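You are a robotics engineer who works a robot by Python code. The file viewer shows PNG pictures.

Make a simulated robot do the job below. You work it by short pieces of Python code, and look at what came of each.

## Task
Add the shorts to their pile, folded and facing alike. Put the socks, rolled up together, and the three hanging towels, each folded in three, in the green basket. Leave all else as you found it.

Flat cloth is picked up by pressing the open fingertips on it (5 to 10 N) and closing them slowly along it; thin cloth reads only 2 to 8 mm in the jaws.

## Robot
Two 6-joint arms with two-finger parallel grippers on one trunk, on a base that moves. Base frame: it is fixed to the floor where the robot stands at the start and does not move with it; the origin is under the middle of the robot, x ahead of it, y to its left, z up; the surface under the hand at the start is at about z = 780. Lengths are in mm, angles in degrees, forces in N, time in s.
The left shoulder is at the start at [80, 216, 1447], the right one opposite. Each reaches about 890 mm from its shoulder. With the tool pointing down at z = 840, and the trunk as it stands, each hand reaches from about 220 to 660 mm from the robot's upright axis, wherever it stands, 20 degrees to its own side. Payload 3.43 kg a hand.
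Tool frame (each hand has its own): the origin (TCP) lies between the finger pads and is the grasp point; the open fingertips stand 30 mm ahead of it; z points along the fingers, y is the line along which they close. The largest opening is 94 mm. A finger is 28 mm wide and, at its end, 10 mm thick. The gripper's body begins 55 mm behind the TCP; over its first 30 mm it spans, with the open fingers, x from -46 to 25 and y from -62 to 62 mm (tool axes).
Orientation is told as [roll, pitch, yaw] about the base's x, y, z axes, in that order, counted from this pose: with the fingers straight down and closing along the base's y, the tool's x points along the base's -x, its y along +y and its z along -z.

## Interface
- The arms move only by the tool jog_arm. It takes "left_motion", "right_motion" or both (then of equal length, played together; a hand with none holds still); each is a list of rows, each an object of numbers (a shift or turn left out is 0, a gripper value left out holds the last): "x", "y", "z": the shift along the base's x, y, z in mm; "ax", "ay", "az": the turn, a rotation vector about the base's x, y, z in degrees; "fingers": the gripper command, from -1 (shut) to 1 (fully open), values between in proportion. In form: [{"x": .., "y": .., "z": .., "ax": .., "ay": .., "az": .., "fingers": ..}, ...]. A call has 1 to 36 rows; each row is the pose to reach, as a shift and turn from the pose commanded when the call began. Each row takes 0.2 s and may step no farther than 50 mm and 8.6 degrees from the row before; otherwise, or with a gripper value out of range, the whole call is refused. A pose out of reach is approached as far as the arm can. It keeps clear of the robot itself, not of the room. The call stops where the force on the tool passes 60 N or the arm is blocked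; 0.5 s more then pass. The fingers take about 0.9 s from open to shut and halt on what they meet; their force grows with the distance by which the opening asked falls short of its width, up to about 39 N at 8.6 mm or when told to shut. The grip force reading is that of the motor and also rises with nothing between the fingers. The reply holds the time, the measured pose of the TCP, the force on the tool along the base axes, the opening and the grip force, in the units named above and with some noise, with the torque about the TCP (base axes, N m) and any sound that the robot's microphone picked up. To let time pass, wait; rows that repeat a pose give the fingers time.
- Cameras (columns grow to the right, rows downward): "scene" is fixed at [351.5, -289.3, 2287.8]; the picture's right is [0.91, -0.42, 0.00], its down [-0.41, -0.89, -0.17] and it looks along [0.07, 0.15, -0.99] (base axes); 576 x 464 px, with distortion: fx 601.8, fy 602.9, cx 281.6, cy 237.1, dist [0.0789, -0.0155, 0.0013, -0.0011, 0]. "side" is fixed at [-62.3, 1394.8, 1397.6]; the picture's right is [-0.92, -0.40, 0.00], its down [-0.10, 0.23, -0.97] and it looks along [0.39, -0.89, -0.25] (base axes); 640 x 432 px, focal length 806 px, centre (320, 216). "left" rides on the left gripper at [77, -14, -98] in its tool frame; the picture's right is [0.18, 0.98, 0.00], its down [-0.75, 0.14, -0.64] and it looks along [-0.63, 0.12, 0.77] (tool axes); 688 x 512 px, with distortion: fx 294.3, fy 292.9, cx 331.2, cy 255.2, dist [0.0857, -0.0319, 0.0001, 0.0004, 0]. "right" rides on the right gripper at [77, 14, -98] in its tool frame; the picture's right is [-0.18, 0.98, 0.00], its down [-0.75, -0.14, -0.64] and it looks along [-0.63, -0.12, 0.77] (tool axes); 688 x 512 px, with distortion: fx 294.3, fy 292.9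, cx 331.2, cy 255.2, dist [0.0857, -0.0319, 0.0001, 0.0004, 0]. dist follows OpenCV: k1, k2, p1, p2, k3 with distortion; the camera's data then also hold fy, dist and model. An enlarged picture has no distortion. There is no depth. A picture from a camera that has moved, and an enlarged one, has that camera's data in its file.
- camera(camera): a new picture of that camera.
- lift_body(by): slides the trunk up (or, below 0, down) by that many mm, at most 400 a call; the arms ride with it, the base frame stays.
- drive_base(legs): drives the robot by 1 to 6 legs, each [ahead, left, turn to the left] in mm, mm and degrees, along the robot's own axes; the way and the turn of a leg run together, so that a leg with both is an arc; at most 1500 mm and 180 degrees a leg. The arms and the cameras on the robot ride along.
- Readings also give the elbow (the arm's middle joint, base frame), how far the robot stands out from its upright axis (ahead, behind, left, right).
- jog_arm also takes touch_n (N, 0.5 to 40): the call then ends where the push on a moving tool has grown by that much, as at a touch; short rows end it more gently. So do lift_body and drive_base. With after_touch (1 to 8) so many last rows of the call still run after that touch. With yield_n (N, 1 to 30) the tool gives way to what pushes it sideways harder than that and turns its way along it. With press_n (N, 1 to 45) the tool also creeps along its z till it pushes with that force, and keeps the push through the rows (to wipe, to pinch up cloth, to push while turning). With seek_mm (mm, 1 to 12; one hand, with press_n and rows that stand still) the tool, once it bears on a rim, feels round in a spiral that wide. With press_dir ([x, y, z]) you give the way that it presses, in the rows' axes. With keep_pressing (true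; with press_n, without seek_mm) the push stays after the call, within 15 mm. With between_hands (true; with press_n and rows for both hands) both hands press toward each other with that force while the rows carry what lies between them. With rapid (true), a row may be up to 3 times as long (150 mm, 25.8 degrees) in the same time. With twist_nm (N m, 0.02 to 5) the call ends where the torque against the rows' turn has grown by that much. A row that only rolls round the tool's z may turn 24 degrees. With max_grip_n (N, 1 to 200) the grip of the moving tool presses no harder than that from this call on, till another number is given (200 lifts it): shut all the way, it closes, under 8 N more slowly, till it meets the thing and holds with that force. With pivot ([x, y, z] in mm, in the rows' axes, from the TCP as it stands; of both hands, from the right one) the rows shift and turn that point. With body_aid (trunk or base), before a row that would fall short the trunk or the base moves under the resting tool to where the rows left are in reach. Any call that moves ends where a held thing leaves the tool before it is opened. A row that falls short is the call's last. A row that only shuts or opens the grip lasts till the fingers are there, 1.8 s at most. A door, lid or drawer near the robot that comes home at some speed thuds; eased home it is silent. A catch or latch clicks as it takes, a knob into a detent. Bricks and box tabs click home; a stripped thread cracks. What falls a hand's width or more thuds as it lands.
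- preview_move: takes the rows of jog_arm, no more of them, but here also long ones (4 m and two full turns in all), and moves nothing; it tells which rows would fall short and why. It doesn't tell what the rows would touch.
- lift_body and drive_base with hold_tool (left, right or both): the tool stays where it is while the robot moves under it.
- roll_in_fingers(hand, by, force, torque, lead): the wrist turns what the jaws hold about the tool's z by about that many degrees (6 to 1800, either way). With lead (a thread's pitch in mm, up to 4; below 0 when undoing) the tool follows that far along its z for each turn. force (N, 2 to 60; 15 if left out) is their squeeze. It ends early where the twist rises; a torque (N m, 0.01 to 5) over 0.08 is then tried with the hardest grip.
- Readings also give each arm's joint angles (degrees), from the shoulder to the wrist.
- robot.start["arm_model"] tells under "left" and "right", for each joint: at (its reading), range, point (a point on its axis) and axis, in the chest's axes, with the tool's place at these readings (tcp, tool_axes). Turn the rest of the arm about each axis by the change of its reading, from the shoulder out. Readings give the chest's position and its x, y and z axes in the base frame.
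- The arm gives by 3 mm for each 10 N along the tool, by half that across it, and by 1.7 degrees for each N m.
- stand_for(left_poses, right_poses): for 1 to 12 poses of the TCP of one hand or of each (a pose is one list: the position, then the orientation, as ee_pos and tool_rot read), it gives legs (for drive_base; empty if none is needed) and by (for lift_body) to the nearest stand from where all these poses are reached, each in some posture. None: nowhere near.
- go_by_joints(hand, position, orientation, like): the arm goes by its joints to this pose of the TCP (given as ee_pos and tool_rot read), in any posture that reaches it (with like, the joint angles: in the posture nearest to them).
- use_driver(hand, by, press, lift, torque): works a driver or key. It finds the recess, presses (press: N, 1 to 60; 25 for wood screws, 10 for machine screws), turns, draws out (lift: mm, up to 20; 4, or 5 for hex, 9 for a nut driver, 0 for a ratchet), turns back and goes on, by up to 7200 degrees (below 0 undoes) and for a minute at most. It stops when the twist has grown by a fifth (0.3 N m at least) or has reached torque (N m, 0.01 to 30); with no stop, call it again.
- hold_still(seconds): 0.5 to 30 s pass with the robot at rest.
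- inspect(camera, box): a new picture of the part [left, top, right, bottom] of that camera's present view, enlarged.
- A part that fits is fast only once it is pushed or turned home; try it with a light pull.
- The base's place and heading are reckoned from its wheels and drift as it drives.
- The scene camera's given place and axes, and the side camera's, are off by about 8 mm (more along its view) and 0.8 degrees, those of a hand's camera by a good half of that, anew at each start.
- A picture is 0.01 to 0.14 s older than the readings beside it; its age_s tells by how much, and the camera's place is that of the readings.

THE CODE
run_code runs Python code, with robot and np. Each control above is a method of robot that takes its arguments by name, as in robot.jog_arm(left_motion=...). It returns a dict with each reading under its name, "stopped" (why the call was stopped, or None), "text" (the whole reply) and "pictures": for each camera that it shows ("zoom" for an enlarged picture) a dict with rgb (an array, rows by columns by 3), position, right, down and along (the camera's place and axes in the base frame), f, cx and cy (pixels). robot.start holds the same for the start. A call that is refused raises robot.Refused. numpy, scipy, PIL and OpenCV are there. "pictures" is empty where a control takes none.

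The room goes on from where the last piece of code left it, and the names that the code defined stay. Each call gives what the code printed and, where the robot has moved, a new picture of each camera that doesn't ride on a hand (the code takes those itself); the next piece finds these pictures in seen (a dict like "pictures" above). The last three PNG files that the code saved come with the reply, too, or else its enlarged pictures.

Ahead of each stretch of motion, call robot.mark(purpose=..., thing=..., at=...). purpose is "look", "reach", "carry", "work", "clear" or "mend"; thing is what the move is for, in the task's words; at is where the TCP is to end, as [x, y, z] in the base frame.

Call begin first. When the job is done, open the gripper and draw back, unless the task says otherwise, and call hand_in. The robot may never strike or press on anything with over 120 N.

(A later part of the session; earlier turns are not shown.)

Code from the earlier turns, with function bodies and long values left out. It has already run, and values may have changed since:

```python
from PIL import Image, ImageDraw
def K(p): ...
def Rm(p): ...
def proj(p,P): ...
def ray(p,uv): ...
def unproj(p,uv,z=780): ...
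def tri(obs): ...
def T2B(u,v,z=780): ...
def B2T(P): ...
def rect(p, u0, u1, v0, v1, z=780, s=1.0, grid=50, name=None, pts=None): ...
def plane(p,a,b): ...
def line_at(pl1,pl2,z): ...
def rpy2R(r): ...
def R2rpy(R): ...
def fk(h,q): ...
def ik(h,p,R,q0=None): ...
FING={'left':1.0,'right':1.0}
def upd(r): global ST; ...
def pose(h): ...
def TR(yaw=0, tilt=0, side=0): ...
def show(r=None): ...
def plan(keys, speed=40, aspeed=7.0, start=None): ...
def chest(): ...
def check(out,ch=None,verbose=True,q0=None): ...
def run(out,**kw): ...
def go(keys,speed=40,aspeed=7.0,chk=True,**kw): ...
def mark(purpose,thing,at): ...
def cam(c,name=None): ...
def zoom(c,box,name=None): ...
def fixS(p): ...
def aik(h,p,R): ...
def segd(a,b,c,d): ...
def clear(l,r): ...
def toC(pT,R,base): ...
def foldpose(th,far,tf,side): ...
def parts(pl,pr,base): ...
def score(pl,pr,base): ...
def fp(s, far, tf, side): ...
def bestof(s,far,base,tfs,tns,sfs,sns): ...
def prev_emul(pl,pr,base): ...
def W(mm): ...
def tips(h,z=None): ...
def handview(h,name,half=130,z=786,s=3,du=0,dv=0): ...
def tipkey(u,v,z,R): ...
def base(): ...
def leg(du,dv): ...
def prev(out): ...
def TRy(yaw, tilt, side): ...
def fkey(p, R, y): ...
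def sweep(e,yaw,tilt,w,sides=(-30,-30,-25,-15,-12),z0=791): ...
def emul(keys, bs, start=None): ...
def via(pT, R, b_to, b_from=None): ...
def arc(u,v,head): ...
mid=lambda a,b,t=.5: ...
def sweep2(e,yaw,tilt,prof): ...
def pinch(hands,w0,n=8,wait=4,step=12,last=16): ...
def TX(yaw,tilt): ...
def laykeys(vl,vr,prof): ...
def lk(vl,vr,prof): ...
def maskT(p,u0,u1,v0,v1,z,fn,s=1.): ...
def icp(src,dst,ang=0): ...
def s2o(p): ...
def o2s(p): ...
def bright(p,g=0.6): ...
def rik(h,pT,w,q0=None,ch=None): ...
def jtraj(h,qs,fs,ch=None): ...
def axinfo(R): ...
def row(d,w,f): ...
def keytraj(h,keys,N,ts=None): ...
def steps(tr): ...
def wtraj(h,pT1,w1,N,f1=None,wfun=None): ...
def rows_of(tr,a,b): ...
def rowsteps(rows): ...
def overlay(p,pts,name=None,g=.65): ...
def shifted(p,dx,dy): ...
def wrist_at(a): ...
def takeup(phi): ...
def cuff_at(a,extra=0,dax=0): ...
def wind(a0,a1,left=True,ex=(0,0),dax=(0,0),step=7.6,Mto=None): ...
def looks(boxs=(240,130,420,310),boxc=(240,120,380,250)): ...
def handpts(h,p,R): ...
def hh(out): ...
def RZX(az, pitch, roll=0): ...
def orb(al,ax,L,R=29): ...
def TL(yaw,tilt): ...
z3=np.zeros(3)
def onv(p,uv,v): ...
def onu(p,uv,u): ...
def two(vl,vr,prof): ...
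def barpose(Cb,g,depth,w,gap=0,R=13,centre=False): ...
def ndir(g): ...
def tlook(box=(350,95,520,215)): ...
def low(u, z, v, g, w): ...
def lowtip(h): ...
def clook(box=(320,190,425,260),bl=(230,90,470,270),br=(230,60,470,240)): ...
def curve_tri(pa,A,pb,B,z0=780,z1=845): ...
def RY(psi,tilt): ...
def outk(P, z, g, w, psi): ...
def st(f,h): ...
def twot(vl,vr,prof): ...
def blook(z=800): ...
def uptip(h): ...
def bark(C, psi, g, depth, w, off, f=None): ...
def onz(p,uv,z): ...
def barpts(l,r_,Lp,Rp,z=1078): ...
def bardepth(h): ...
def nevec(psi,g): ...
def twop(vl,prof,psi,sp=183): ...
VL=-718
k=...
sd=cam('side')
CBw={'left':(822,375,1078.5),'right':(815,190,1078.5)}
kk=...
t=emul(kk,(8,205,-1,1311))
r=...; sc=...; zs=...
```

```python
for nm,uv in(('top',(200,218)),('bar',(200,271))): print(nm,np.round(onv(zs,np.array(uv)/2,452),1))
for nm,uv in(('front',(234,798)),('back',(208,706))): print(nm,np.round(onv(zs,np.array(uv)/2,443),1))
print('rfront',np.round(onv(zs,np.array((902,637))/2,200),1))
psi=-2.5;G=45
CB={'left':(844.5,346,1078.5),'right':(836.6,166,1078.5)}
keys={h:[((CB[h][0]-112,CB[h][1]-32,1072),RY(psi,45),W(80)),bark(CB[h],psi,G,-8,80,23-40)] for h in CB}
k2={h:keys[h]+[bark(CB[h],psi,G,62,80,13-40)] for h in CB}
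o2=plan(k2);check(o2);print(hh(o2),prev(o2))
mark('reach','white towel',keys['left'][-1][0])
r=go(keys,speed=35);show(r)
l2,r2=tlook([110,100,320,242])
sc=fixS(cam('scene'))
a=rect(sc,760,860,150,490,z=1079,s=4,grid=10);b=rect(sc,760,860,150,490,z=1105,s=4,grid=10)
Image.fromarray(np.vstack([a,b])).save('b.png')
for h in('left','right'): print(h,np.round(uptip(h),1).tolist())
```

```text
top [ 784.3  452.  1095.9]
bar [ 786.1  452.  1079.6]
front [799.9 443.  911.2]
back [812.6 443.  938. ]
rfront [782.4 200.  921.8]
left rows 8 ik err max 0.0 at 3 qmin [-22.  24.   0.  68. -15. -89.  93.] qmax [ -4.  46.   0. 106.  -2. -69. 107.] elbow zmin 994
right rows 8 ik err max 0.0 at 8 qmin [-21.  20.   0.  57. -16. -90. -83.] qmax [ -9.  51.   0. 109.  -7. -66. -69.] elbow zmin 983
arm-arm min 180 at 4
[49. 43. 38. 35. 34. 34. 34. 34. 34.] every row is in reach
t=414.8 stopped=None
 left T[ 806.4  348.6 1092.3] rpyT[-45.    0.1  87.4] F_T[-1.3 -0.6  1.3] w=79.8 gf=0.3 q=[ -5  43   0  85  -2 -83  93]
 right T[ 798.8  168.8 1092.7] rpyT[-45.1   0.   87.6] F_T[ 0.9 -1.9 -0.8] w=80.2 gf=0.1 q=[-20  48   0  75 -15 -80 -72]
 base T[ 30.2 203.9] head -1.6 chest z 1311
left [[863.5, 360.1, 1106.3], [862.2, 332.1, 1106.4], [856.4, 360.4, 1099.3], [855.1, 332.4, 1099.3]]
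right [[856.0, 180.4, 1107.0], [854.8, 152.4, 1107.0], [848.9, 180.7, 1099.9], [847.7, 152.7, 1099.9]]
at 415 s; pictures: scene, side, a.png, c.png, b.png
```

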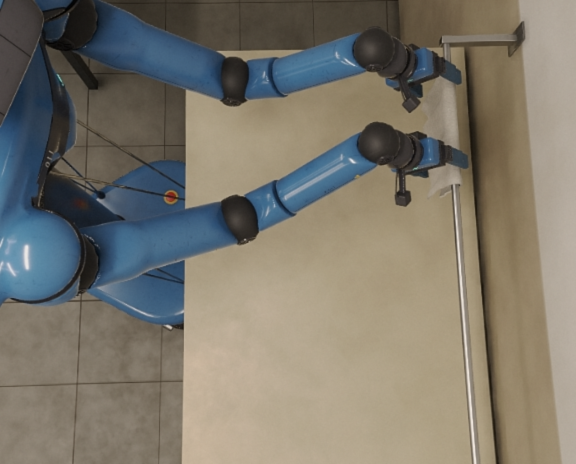

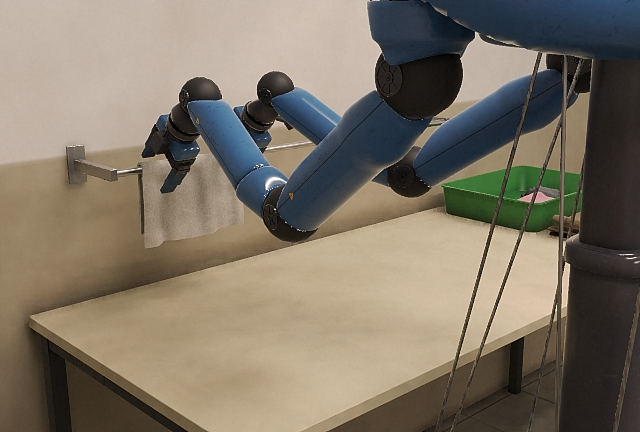

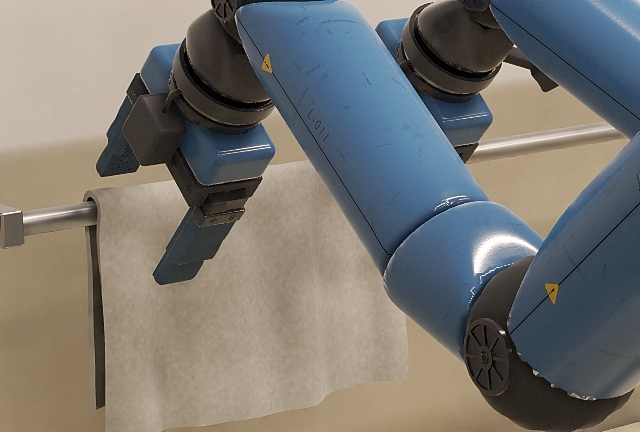

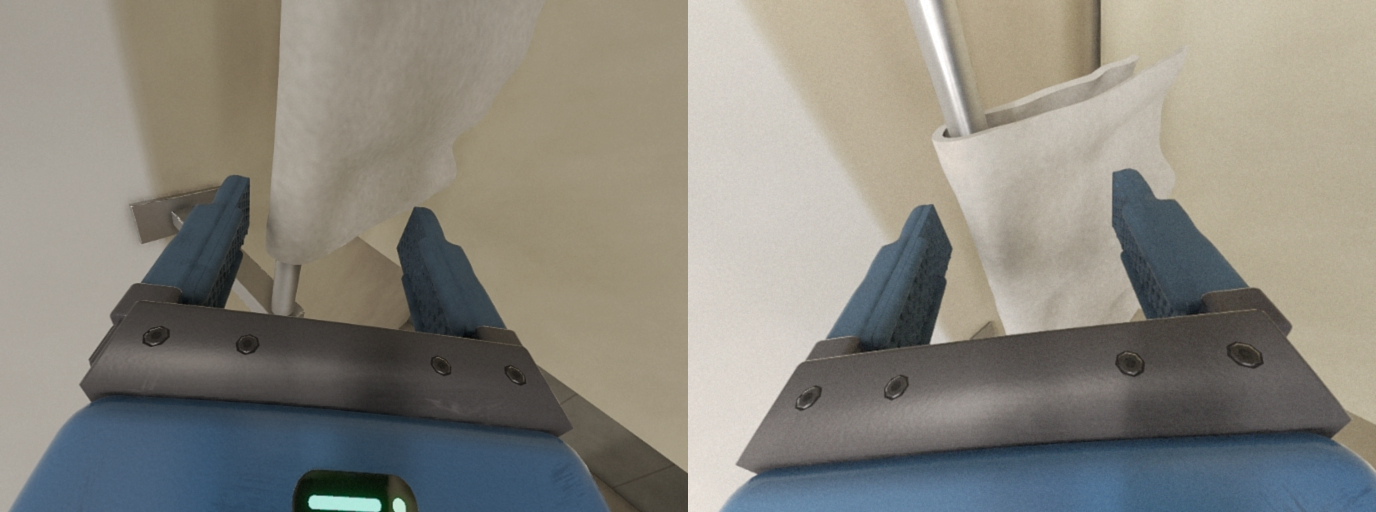

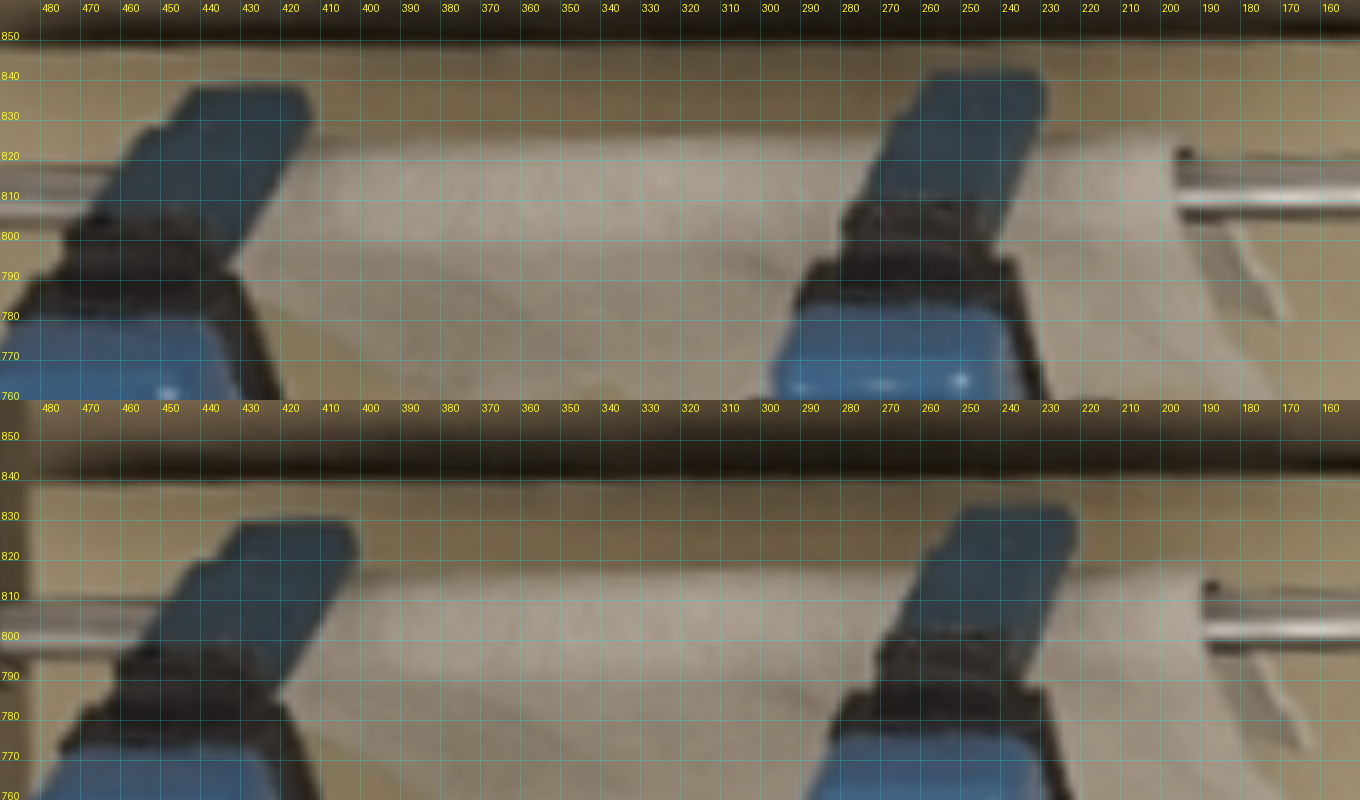

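```python
barpts(l2,r2,[(287,275),(284,305)],[(925-688,8),(945-688,70),(962-688,125)])
print(np.round(onv(r2,(1137-688,58),128),1),np.round(onu(r2,(1137-688,58),848),1),np.round(onu(r2,(1185-688,48),820),1))
# back corner from scene + right camera
X,e=tri([(r2,(1137-688,58)),(r2,(1137-688,58))]) if False else (None,None)
for z in(925,935,945): print(z,np.round(onz(r2,(1137-688,58),z),1),np.round(onz(sc,proj(sc,T2B(780,171,1079))[0],z),1))
```

```text
(287, 275) [ 848.5  404.  1078. ]
(284, 305) [ 848.8  432.6 1078. ]
(237, 8) [ 838.2   86.9 1078. ]
(257, 70) [ 838.2  105.2 1078. ]
(274, 125) [ 838.8  125.6 1078. ]
[819.6 128.  966.3] [848.  137.  914.9] [820.  136.7 905. ]
925 [842.4 135.2 925. ] [823.4 207.9 925. ]
935 [836.9 133.5 935. ] [820.5 205.5 935. ]
945 [831.4 131.7 945. ] [817.7 203.1 945. ]
at 415 s; pictures: none, as the robot has not moved
```

```python
CB={'left':(843.2,344,1078.5),'right':(835.7,163,1078.5)};psi=-2.4
n_,e_=nevec(psi,G)
D0={'left':58,'right':63};D1={'left':5,'right':5}
keys={h:[bark(CB[h],psi,G,28,90,21-45)+(2,),bark(CB[h],psi,G,D0[h],90,18-45)+(3,),bark(CB[h],psi,G,D0[h],90,10.5-45)+(2,)] for h in CB}
k2={h:[bark(CB[h],psi,G,D0[h]-4,90,10.5-45)+(1.5,),bark(CB[h],psi,G,32,90,10.3-45)+(3,),bark(CB[h],psi,G,D1[h],90,10-45)+(4,)] for h in CB}
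o=plan({h:keys[h]+k2[h] for h in CB},speed=25);check(o)
mark('work','white towel',k2['left'][-1][0])
r=run(o);show(r);print({h:bardepth(h) for h in CB})
l2,r2=tlook([110,100,320,262])
```

```text
left rows 16 ik err max 0.0 at 1 qmin [ -5.  41.   0.  70.  -3. -83.  93.] qmax [ -5.  45.   0.  85.  -3. -70.  94.] elbow zmin 1061
right rows 16 ik err max 0.0 at 2 qmin [-20.  45.   0.  58. -15. -80. -72.] qmax [-19.  51.   0.  76. -15. -66. -69.] elbow zmin 1083
arm-arm min 180 at 0
t=418.5 stopped=None
 left T[ 802.3  346.3 1072.5] rpyT[-45.5   0.1  87.9] F_T[ 2.6 -0.1  4.8] w=90.4 gf=2.5 q=[ -5  41   0  85  -3 -80  94]
 right T[ 794.3  164.3 1071.9] rpyT[-45.3  -0.1  87.6] F_T[ 5.9 -3.7  1.1] w=89.7 gf=1.5 q=[-20  45   0  76 -15 -79 -72]
 base T[ 30.2 203.9] head -1.6 chest z 1311
{'left': (np.float64(5.0), np.float64(-33.0), np.float64(12.2)), 'right': (np.float64(5.2), np.float64(-33.8), np.float64(11.1))}
at 419 s; pictures: scene, side, a.png, c.png
```

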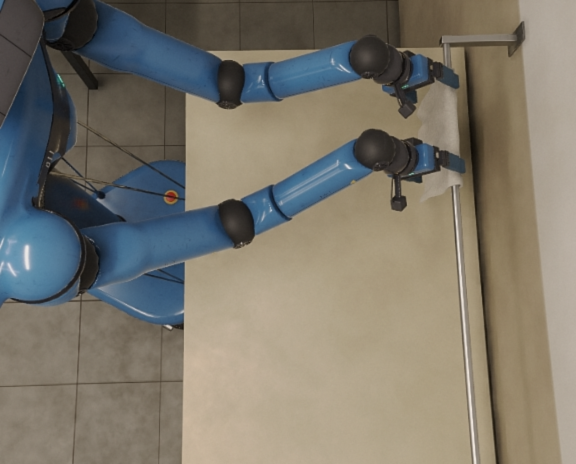

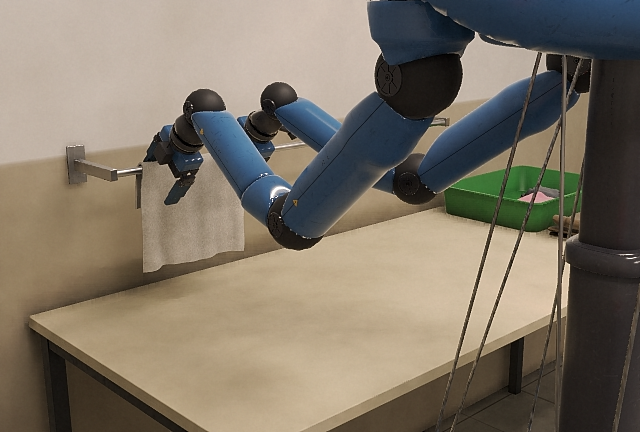

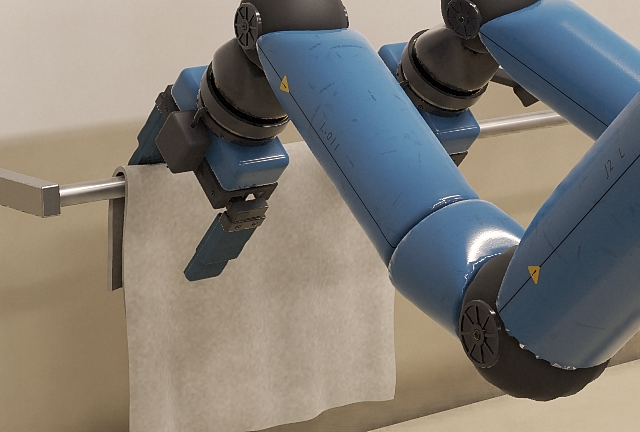

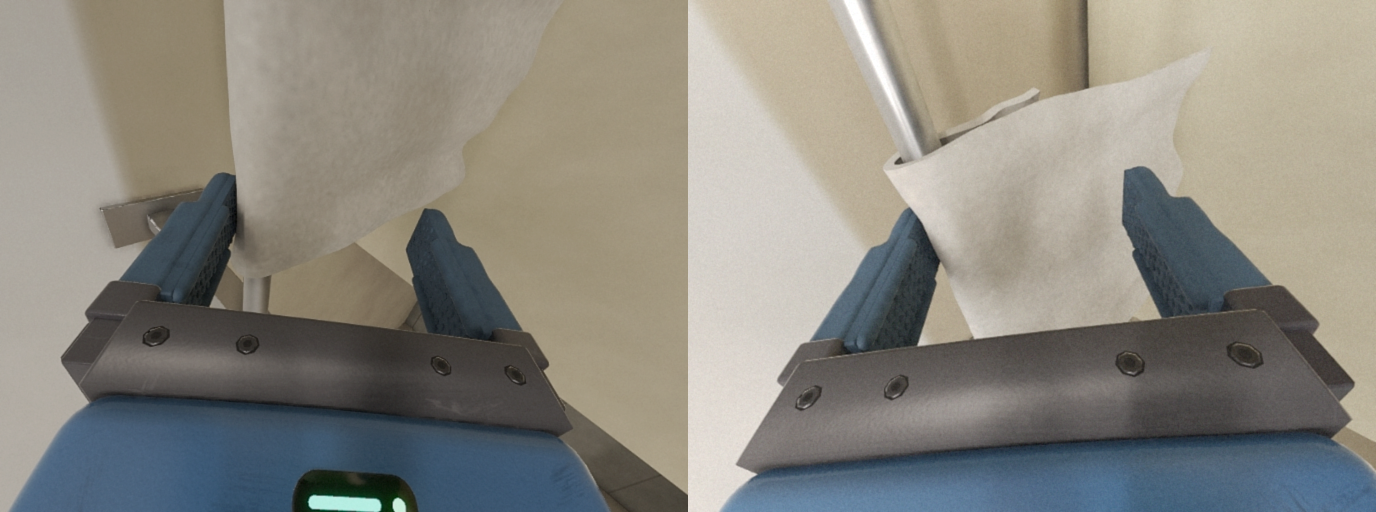

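```python
zs=zoom('side',[110,100,320,262])
hb=onv(zs,(118,188),452)[2]-onv(zs,(114,291),450)[2];print('back hang',hb,np.round(onu(r2,(1039-688,92),848)))
def clampprof(N):
    return [(N*.2,0,72),(N*.53,-1,52),(N*.85,-2,35),(N,-2,28),(N,-2,None),(N,-2,None),(N,-2,None),(N,-.5,None),(N,3,None),(N,7,None),(N,11,None),(N,15,None),(N,19,None),(N,22,None)]
pr_=clampprof(35.0);pl_=clampprof(35.8);lag=6
pr_=pr_+[pr_[-1]]*lag;pl_=[(0,0,90)]*lag+pl_
if 80<hb<100:
    mark('work','white towel',bark(CB['left'],psi,G,-17,5,.7)[0])
    mk=lambda P:[row(n_*a-e_*b,z3,-1. if w is None else W(w)) for a,b,w in P]
    r=upd(robot.jog_arm(left_motion=mk(pl_),right_motion=mk(pr_)));FING.update(left=-1.,right=-1.);show(r)
    print({h:bardepth(h) for h in CB})
    l2,r2=tlook([110,100,320,262])
```

```text
back hang 83.59626513547141 [848. 126. 993.]
t=426.4 stopped=None
 left T[ 810.3  346.3 1112.9] rpyT[-45.1  -0.1  87.6] F_T[-1.8  1.1  1.1] w=6.8 gf=17.4 q=[ -5  46   0  84  -3 -85  93]
 right T[ 801.9  165.4 1112.5] rpyT[-44.8  -0.1  87.5] F_T[-1.1 -3.   1.2] w=5.3 gf=25.5 q=[-20  50   0  75 -15 -82 -72]
 base T[ 30.2 203.9] head -1.6 chest z 1311
{'left': (np.float64(-17.7), np.float64(1.1), np.float64(4.5)), 'right': (np.float64(-18.0), np.float64(-0.1), np.float64(2.5))}
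at 427 s; pictures: scene, side, a.png, c.png
```

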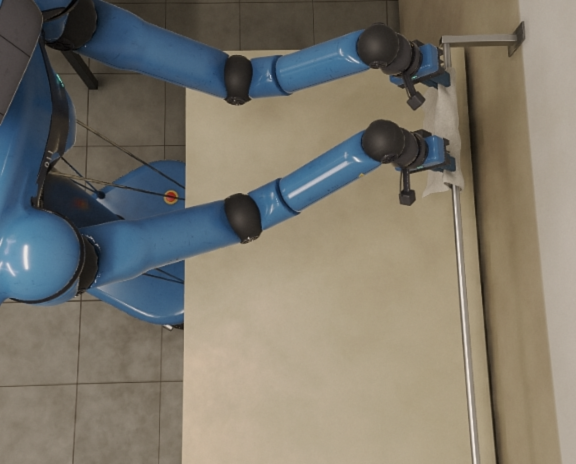

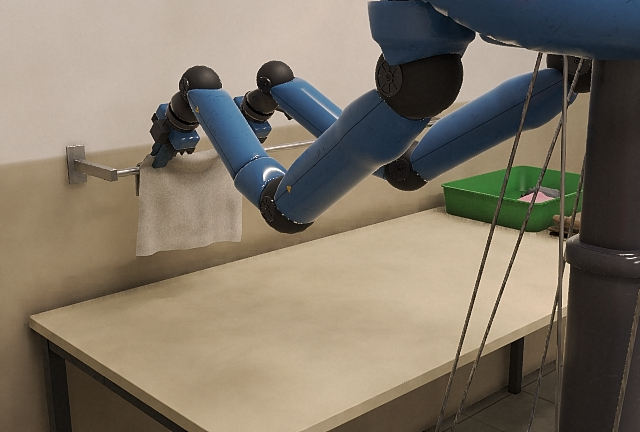

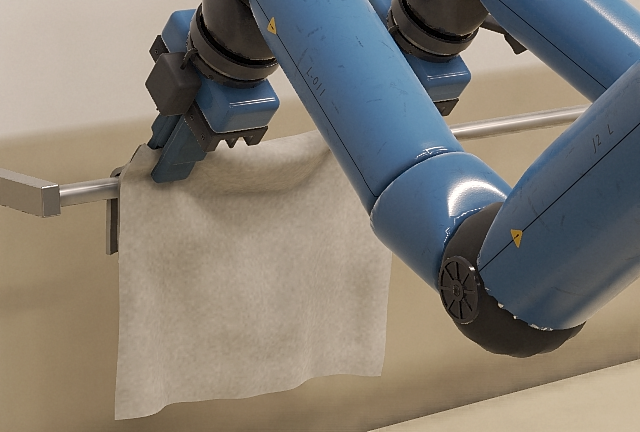

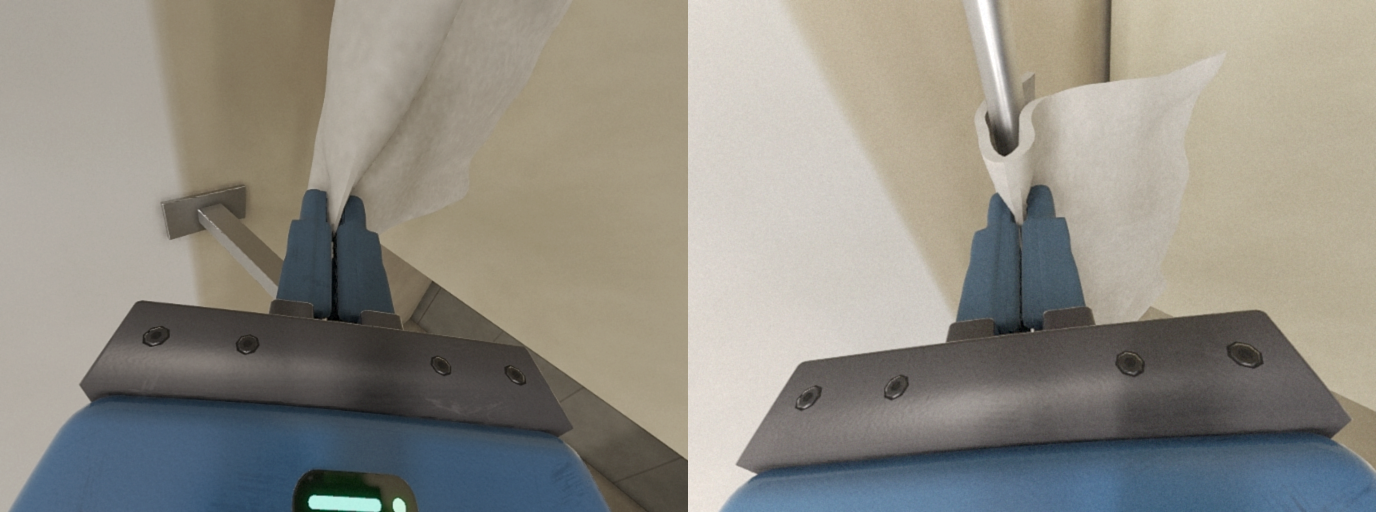

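```python
keys={'left':[((758,346,1141),RY(-2.4,48),-1,3),((692,315,1147),RY(-2.2,53),-1,3),((640,236,1141),RY(-2,56),-1,5)],
      'right':[((750,161,1141),RY(-2.4,48),-1,3),((685,127,1147),RY(-2.2,53),-1,3),((633,46,1141),RY(-2,56),-1,5)]}
o=plan(keys);check(o)
mark('carry','white towel',keys['left'][-1][0])
r=run(o);show(r)
l2,r2=tlook([200,100,410,270])
```

```text
left rows 11 ik err max 0.0 at 2 qmin [-25.  27.   0.  84. -20. -96.  93.] qmax [ -5.  46.   0. 122.  -3. -84. 102.] elbow zmin 1005
right rows 11 ik err max 0.0 at 2 qmin [-22.  24.   0.  75. -17. -97. -84.] qmax [-12.  50.   0. 128. -11. -82. -73.] elbow zmin 995
arm-arm min 181 at 0
t=429.3 stopped=None
 left T[ 640.4  234.3 1140.9] rpyT[-55.7   0.1  88.3] F_T[-2.  -1.9  0.6] w=6.8 gf=18.0 q=[-25  27   0 121 -20 -95 103]
 right T[ 633.2   44.5 1139.7] rpyT[-55.8   0.1  88.1] F_T[ 2.1 -0.3 -1.5] w=5.3 gf=25.1 q=[-12  24   0 128 -10 -96 -84]
 base T[ 30.2 203.9] head -1.6 chest z 1311
at 430 s; pictures: scene, side, a.png, c.png
```

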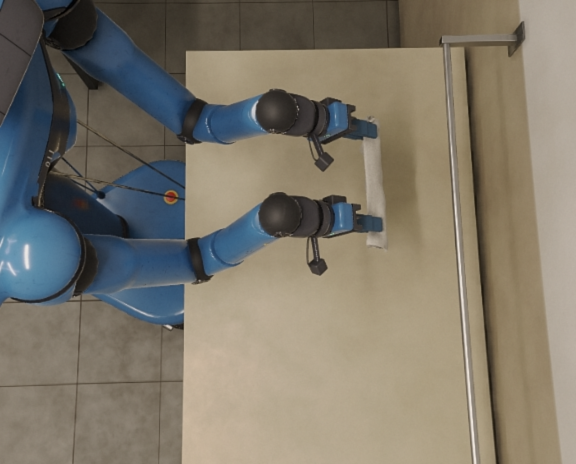

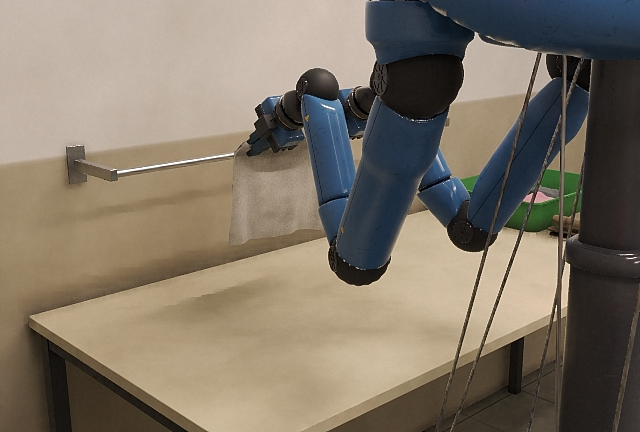

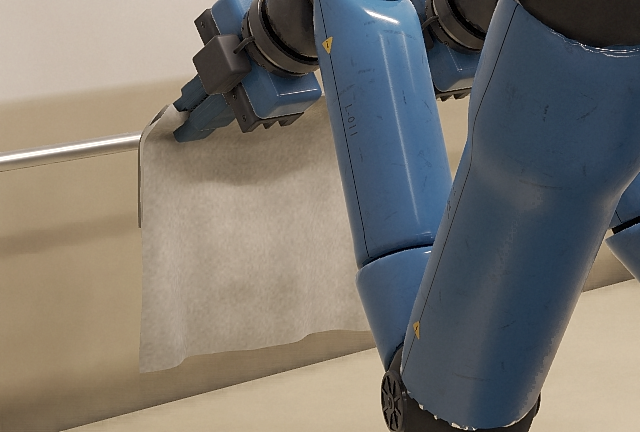

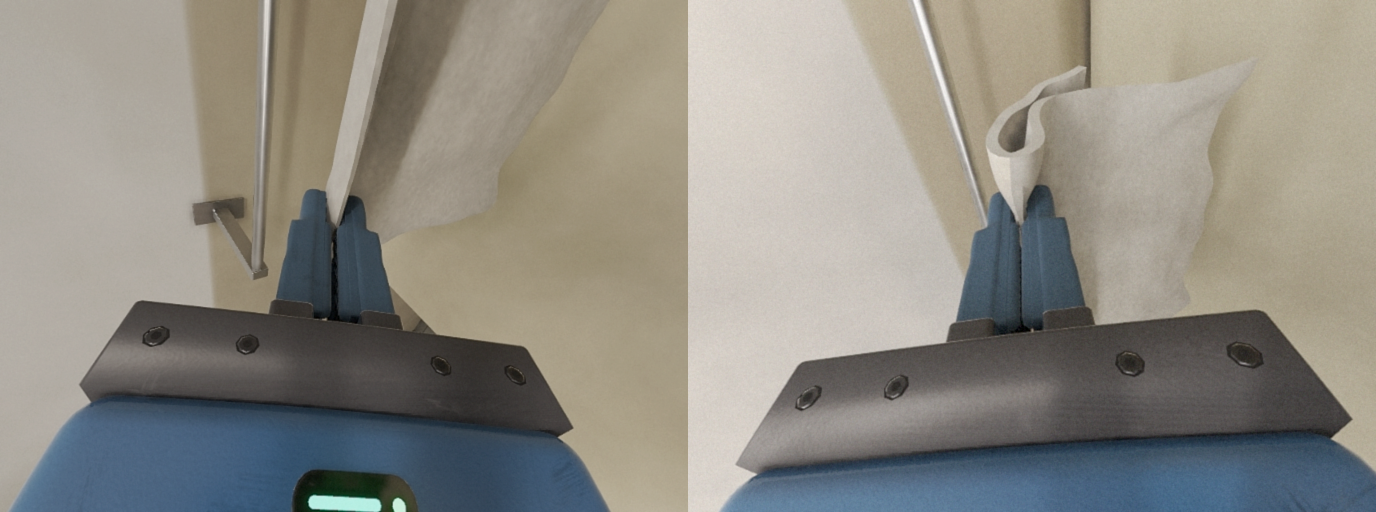

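```python
zo=zoom('side',[200,100,410,270])
for nm,uv in(('apex',(166,107)),('bend',(141,140)),('short',(140,228)),('long',(140,372))): print(nm,np.round(onv(zo,np.array(uv),330),1))
for nm,uv,u in(('short',(1084-688,66),680),('long',(1257-688,58),660)): print(nm,np.round(onu(r2,uv,u),1))
mark('carry','white towel',(605,-715,1141))
r=upd(robot.drive_base(legs=[arc(-4,-756,-1.4)]));show(r)
l2,r2=tlook([430,110,640,252])
pp=np.vstack([B2T(tips(h))[:,:2] for h in('left','right')])
a=rect(l2,500,760,-860,-560,z=874,s=2,grid=20,pts=pp);b=rect(r2,500,760,-980,-580,z=820,s=2,grid=20,pts=pp)
Image.fromarray(np.hstack([a,b])).save('b.png')
```

```text
apex [ 598.5  330.  1145.6]
bend [ 631.5  330.  1116.1]
short [ 636.   330.  1046.1]
long [641.3 330.  928.1]
short [ 6.8000e+02 -1.0000e+00  1.0572e+03]
long [660.   27.2 926.5]
t=436.4 stopped=None
 left T[ 613.5 -712.4 1140.7] rpyT[-55.6   0.2  87.8] F_T[-0.5 -1.9  1.5] w=6.8 gf=18.5 q=[-25  27   0 121 -20 -95 103]
 right T[ 605.8 -902.3 1140.4] rpyT[-55.8   0.2  87.7] F_T[ 2.9 -1.  -0.3] w=5.3 gf=24.9 q=[-12  24   0 128 -10 -96 -84]
 base T[   3.7 -745.4] head -1.9 chest z 1311
at 437 s; pictures: scene, side, a.png, c.png, b.png
```

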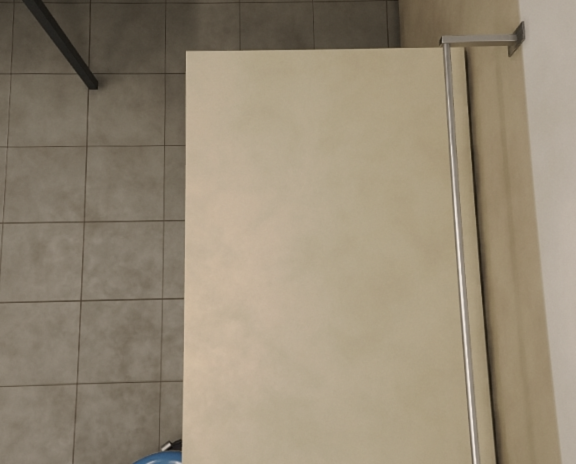

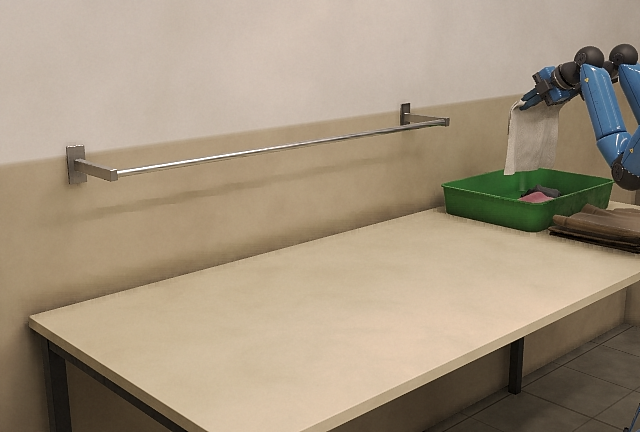

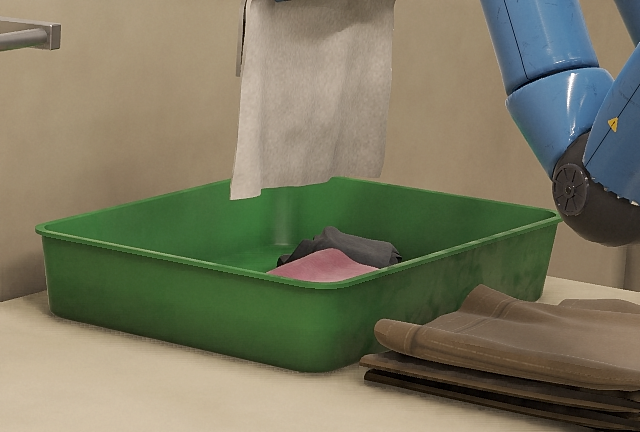

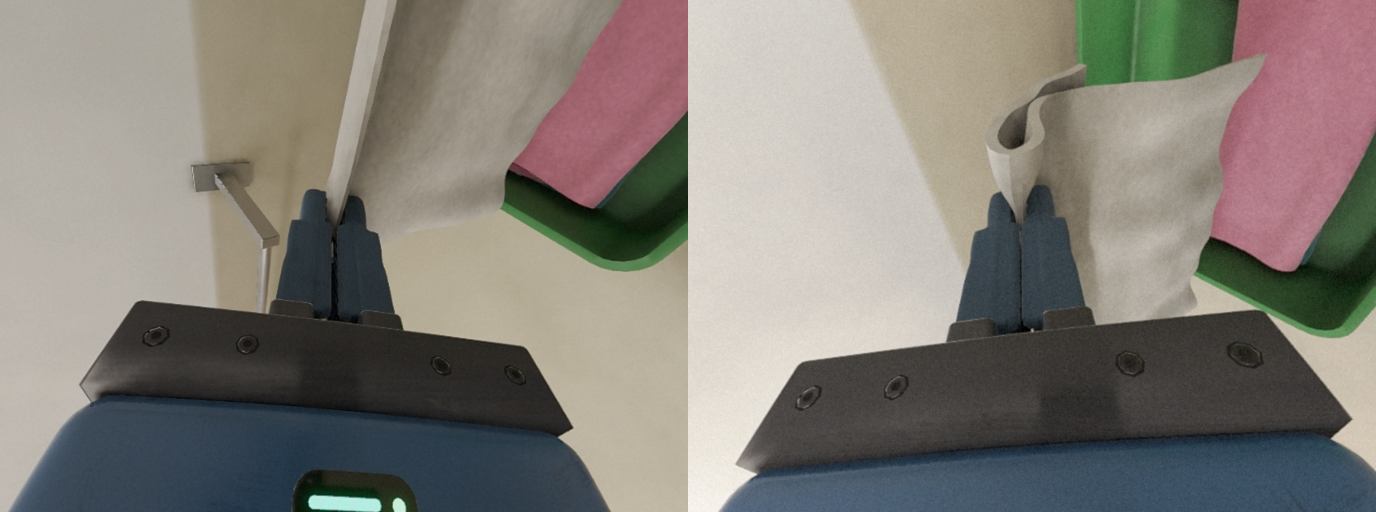

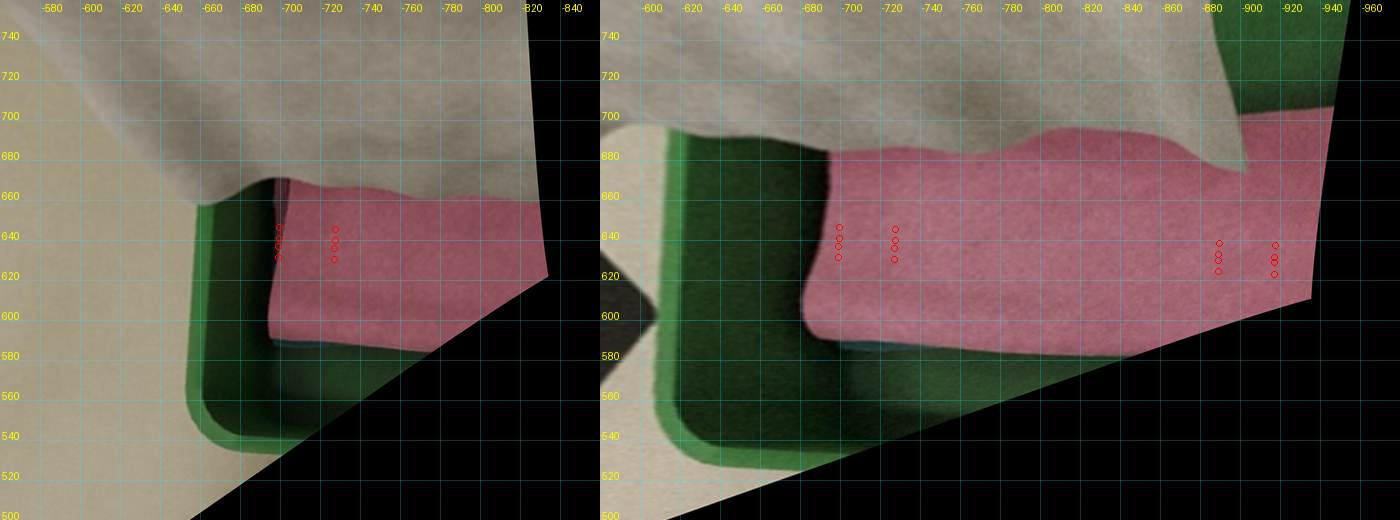

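```python
VL=-721;psi=-2.8
p1=[(664,1108,53,None,2.5),(684,1066,48,None,3),(684,1020,43,None,3),(630,964,35,None,3.5),(576,917,27,None,4)]
k=twop(VL,p1,psi,191);o=plan(k);check(o)
mark('carry','white towel',k['left'][-1][0])
r=run(o);show(r)
l2,r2=blook(825)
Image.fromarray(bright(zoom('right',[220,20,460,240]),.8)).save('a.png')
```

```text
left rows 16 ik err max 0.0 at 12 qmin [ -25.   17.    0.  101.  -20. -100.  103.] qmax [-22.  30.   0. 121. -10. -90. 109.] elbow zmin 975
right rows 16 ik err max 0.0 at 12 qmin [ -12.   12.    0.  109.  -10. -100.  -84.] qmax [ -9.  27.   0. 128.  -5. -92. -81.] elbow zmin 964
arm-arm min 190 at 0
t=440.3 stopped=None
 left T[ 561.7 -719.1  944.1] rpyT[-27.4  -0.2  87.2] F_T[ 0.7 -1.1  0.2] w=6.1 gf=14.2 q=[ -24   17    0  108  -11 -100  109]
 right T[ 551.9 -908.8  943.5] rpyT[-27.2  -0.2  87.3] F_T[ 3.2  0.1 -0.9] w=5.3 gf=25.0 q=[ -10   12    0  115   -5 -100  -81]
 base T[   3.6 -745.8] head -1.9 chest z 1311
at 441 s; pictures: scene, side, c.png, b.png, a.png
```

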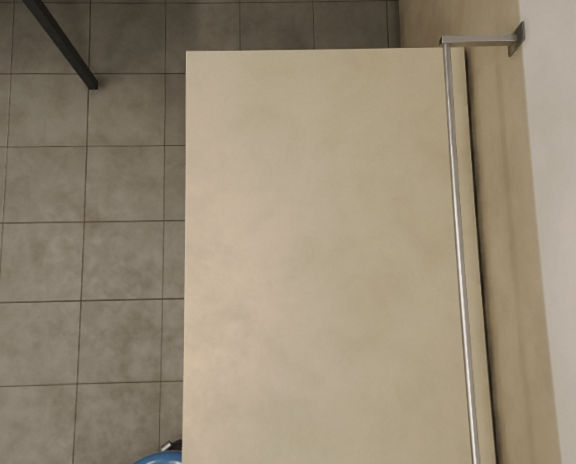

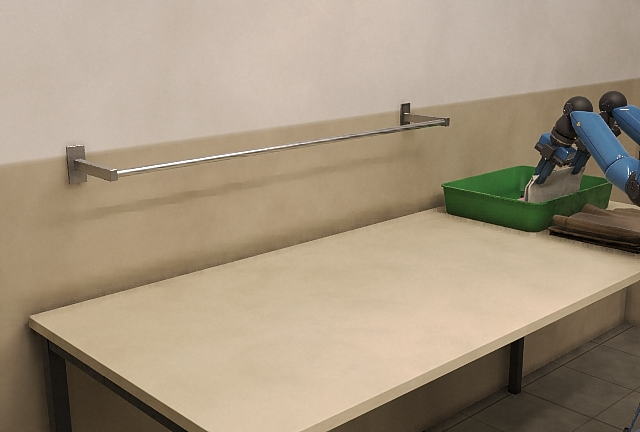

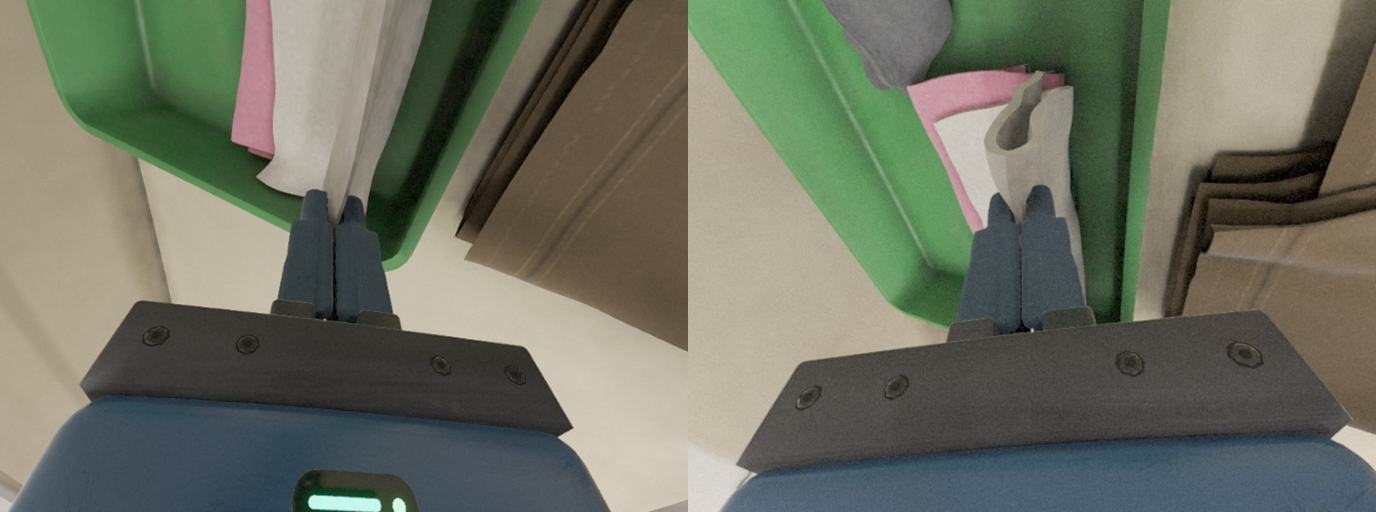

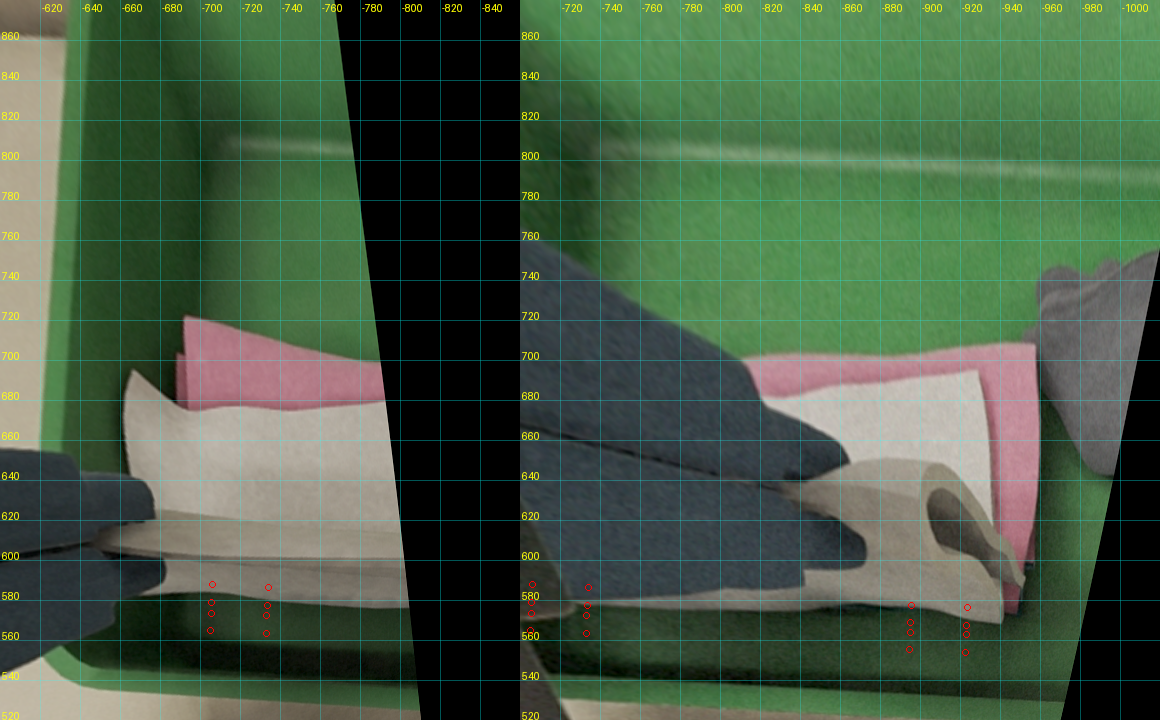

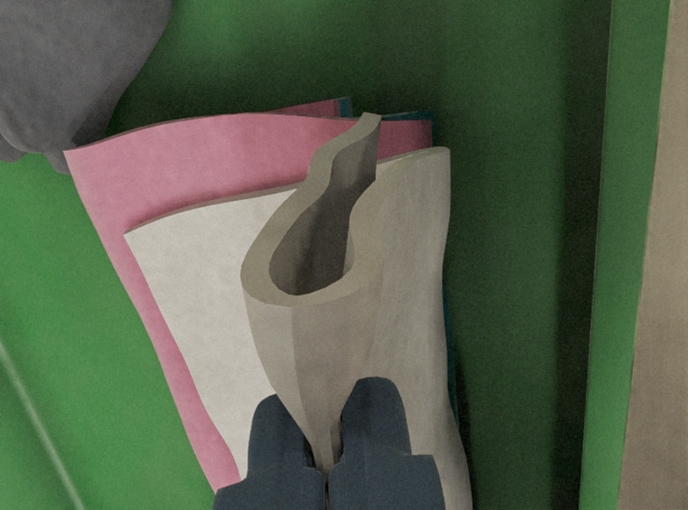

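```python
p2=[(586,895,24,None,2),(616,868,20,None,3),(646,850,17,None,3),(667,843,16,None,2.5)]
k=twop(VL+1,p2,-1.8,191)
mark('work','white towel',k['left'][-1][0])
r=go(k);show(r)
l2,r2=blook(835)
z1=zoom('right',[230,20,660,330]);Image.fromarray(bright(z1,.8)).save('a.png')
```

```text
t=443.7 stopped=None
 left T[ 659.6 -720.8  870.9] rpyT[-16.    0.4  88.1] F_T[-0.7 -2.1 -1.1] w=4.9 gf=38.7 q=[-18  33   0  71  -5 -89 108]
 right T[ 653.7 -911.5  871.6] rpyT[-15.9  -0.1  88.2] F_T[ 1.6  0.4 -0.7] w=5.3 gf=24.2 q=[ -7  29   0  78  -2 -91 -83]
 base T[   3.6 -745.8] head -1.9 chest z 1311
at 444 s; pictures: scene, side, c.png, b.png, a.png
```

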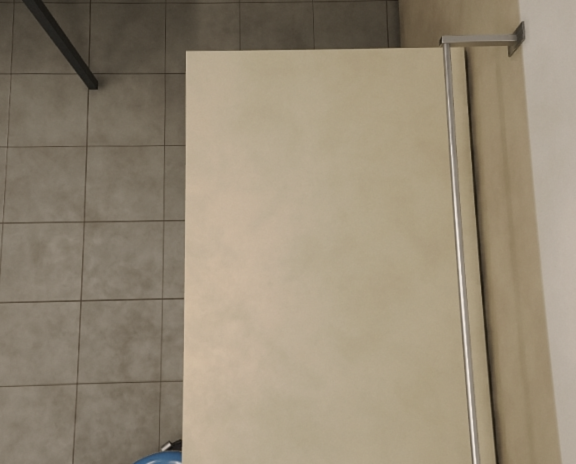

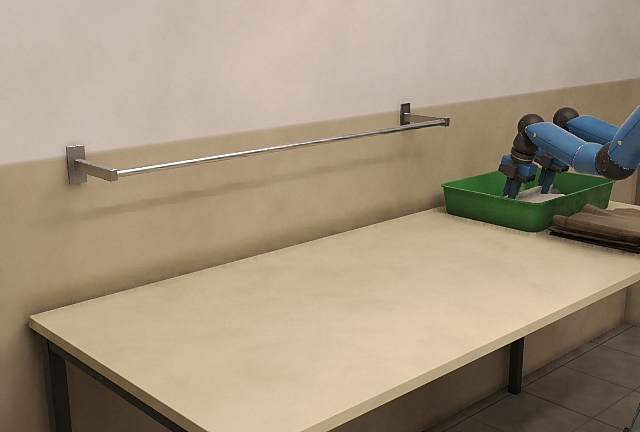

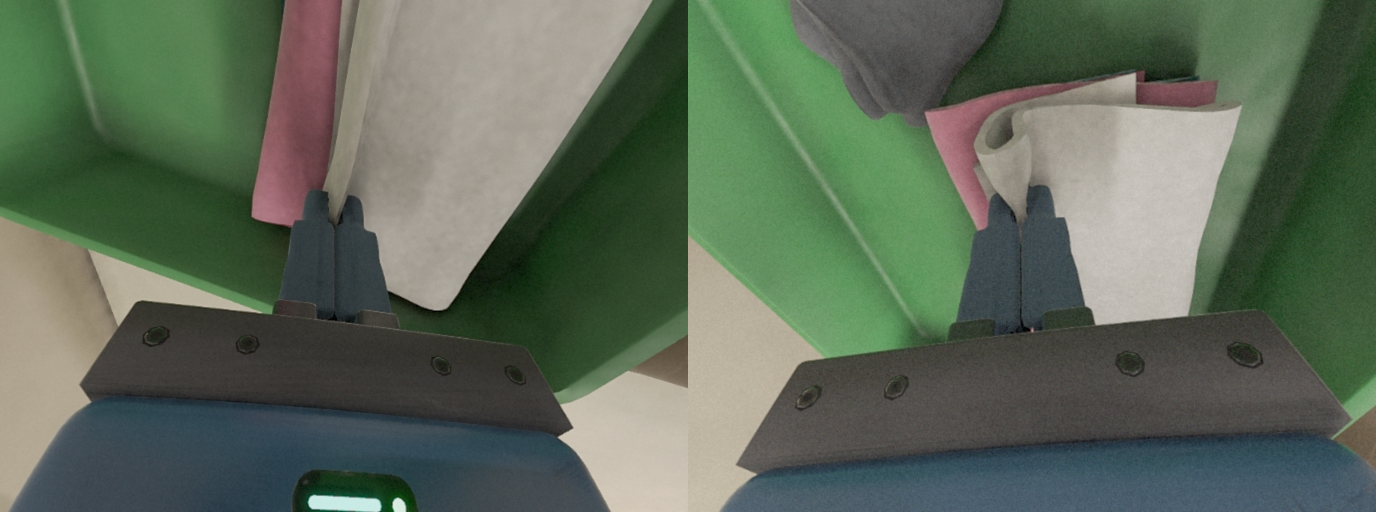

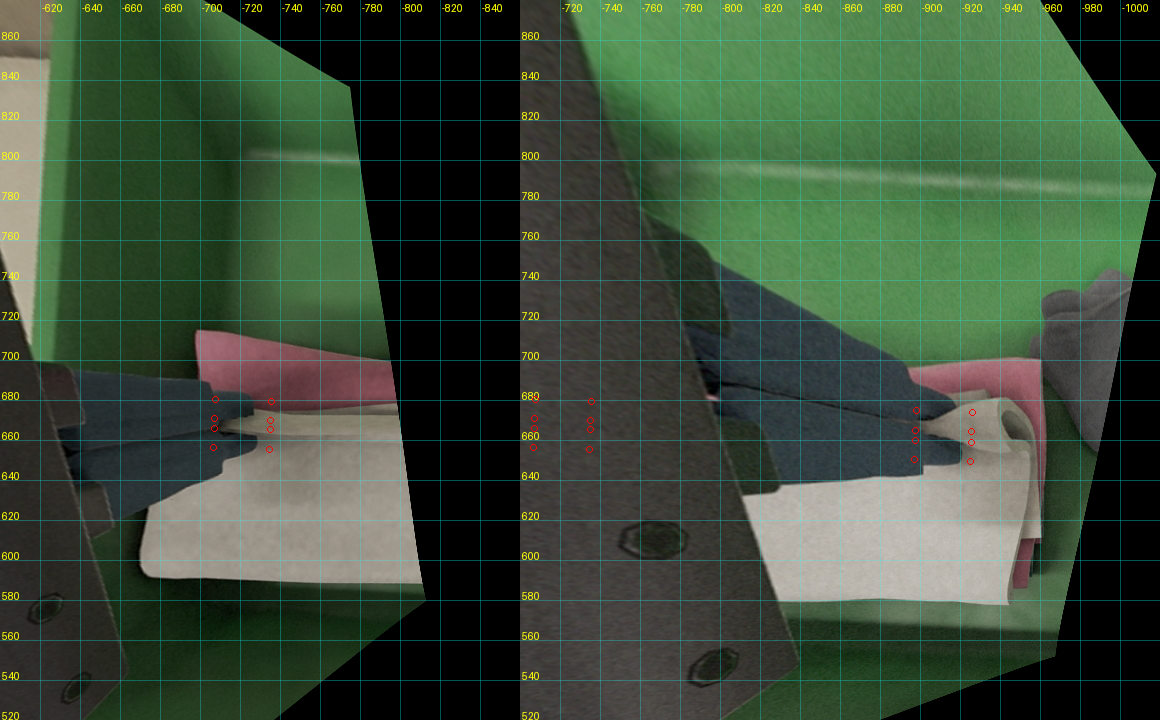

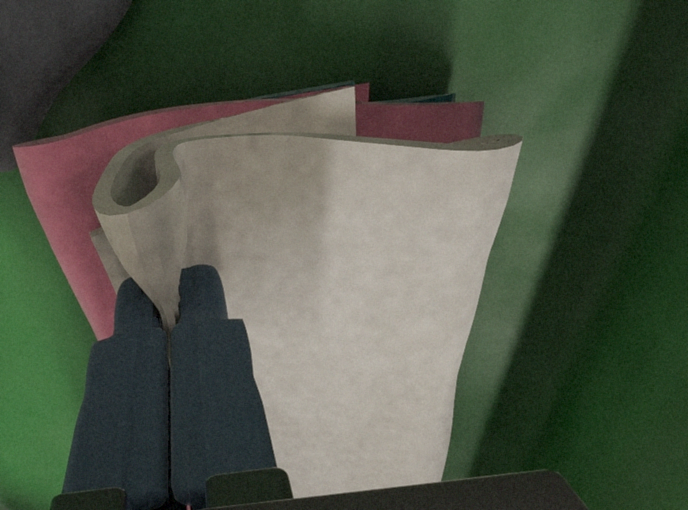

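```python
k=twop(VL+1,[(668,845,16,W(24),2.5),(678,850,16,W(26),1.5),(702,856,19,W(28),2.5),(708,882,24,W(34),1.5),(686,945,34,W(60),2),(655,1005,45,W(94),2.5)],-1.8,191)
mark('clear','white towel',k['left'][-1][0])
r=go(k);show(r)
l2,r2=blook(835)
Image.fromarray(bright(zoom('side',[430,150,630,285]),.8)).resize((1280,864),Image.LANCZOS).save('a.png')
```

```text
t=446.8 stopped=None
 left T[ 632.6 -718.9 1027.5] rpyT[-44.6   0.   88.5] F_T[-2.5  0.1  0.7] w=93.9 gf=0.1 q=[-23  23   0 108 -16 -89 108]
 right T[ 626.7 -910.6 1027.7] rpyT[-44.7   0.4  88.2] F_T[ 2.9 -2.4 -1.4] w=93.9 gf=0.1 q=[-10  19   0 114  -7 -89 -83]
 base T[   3.5 -745.8] head -1.9 chest z 1311
at 447 s; pictures: scene, side, c.png, b.png, a.png
```

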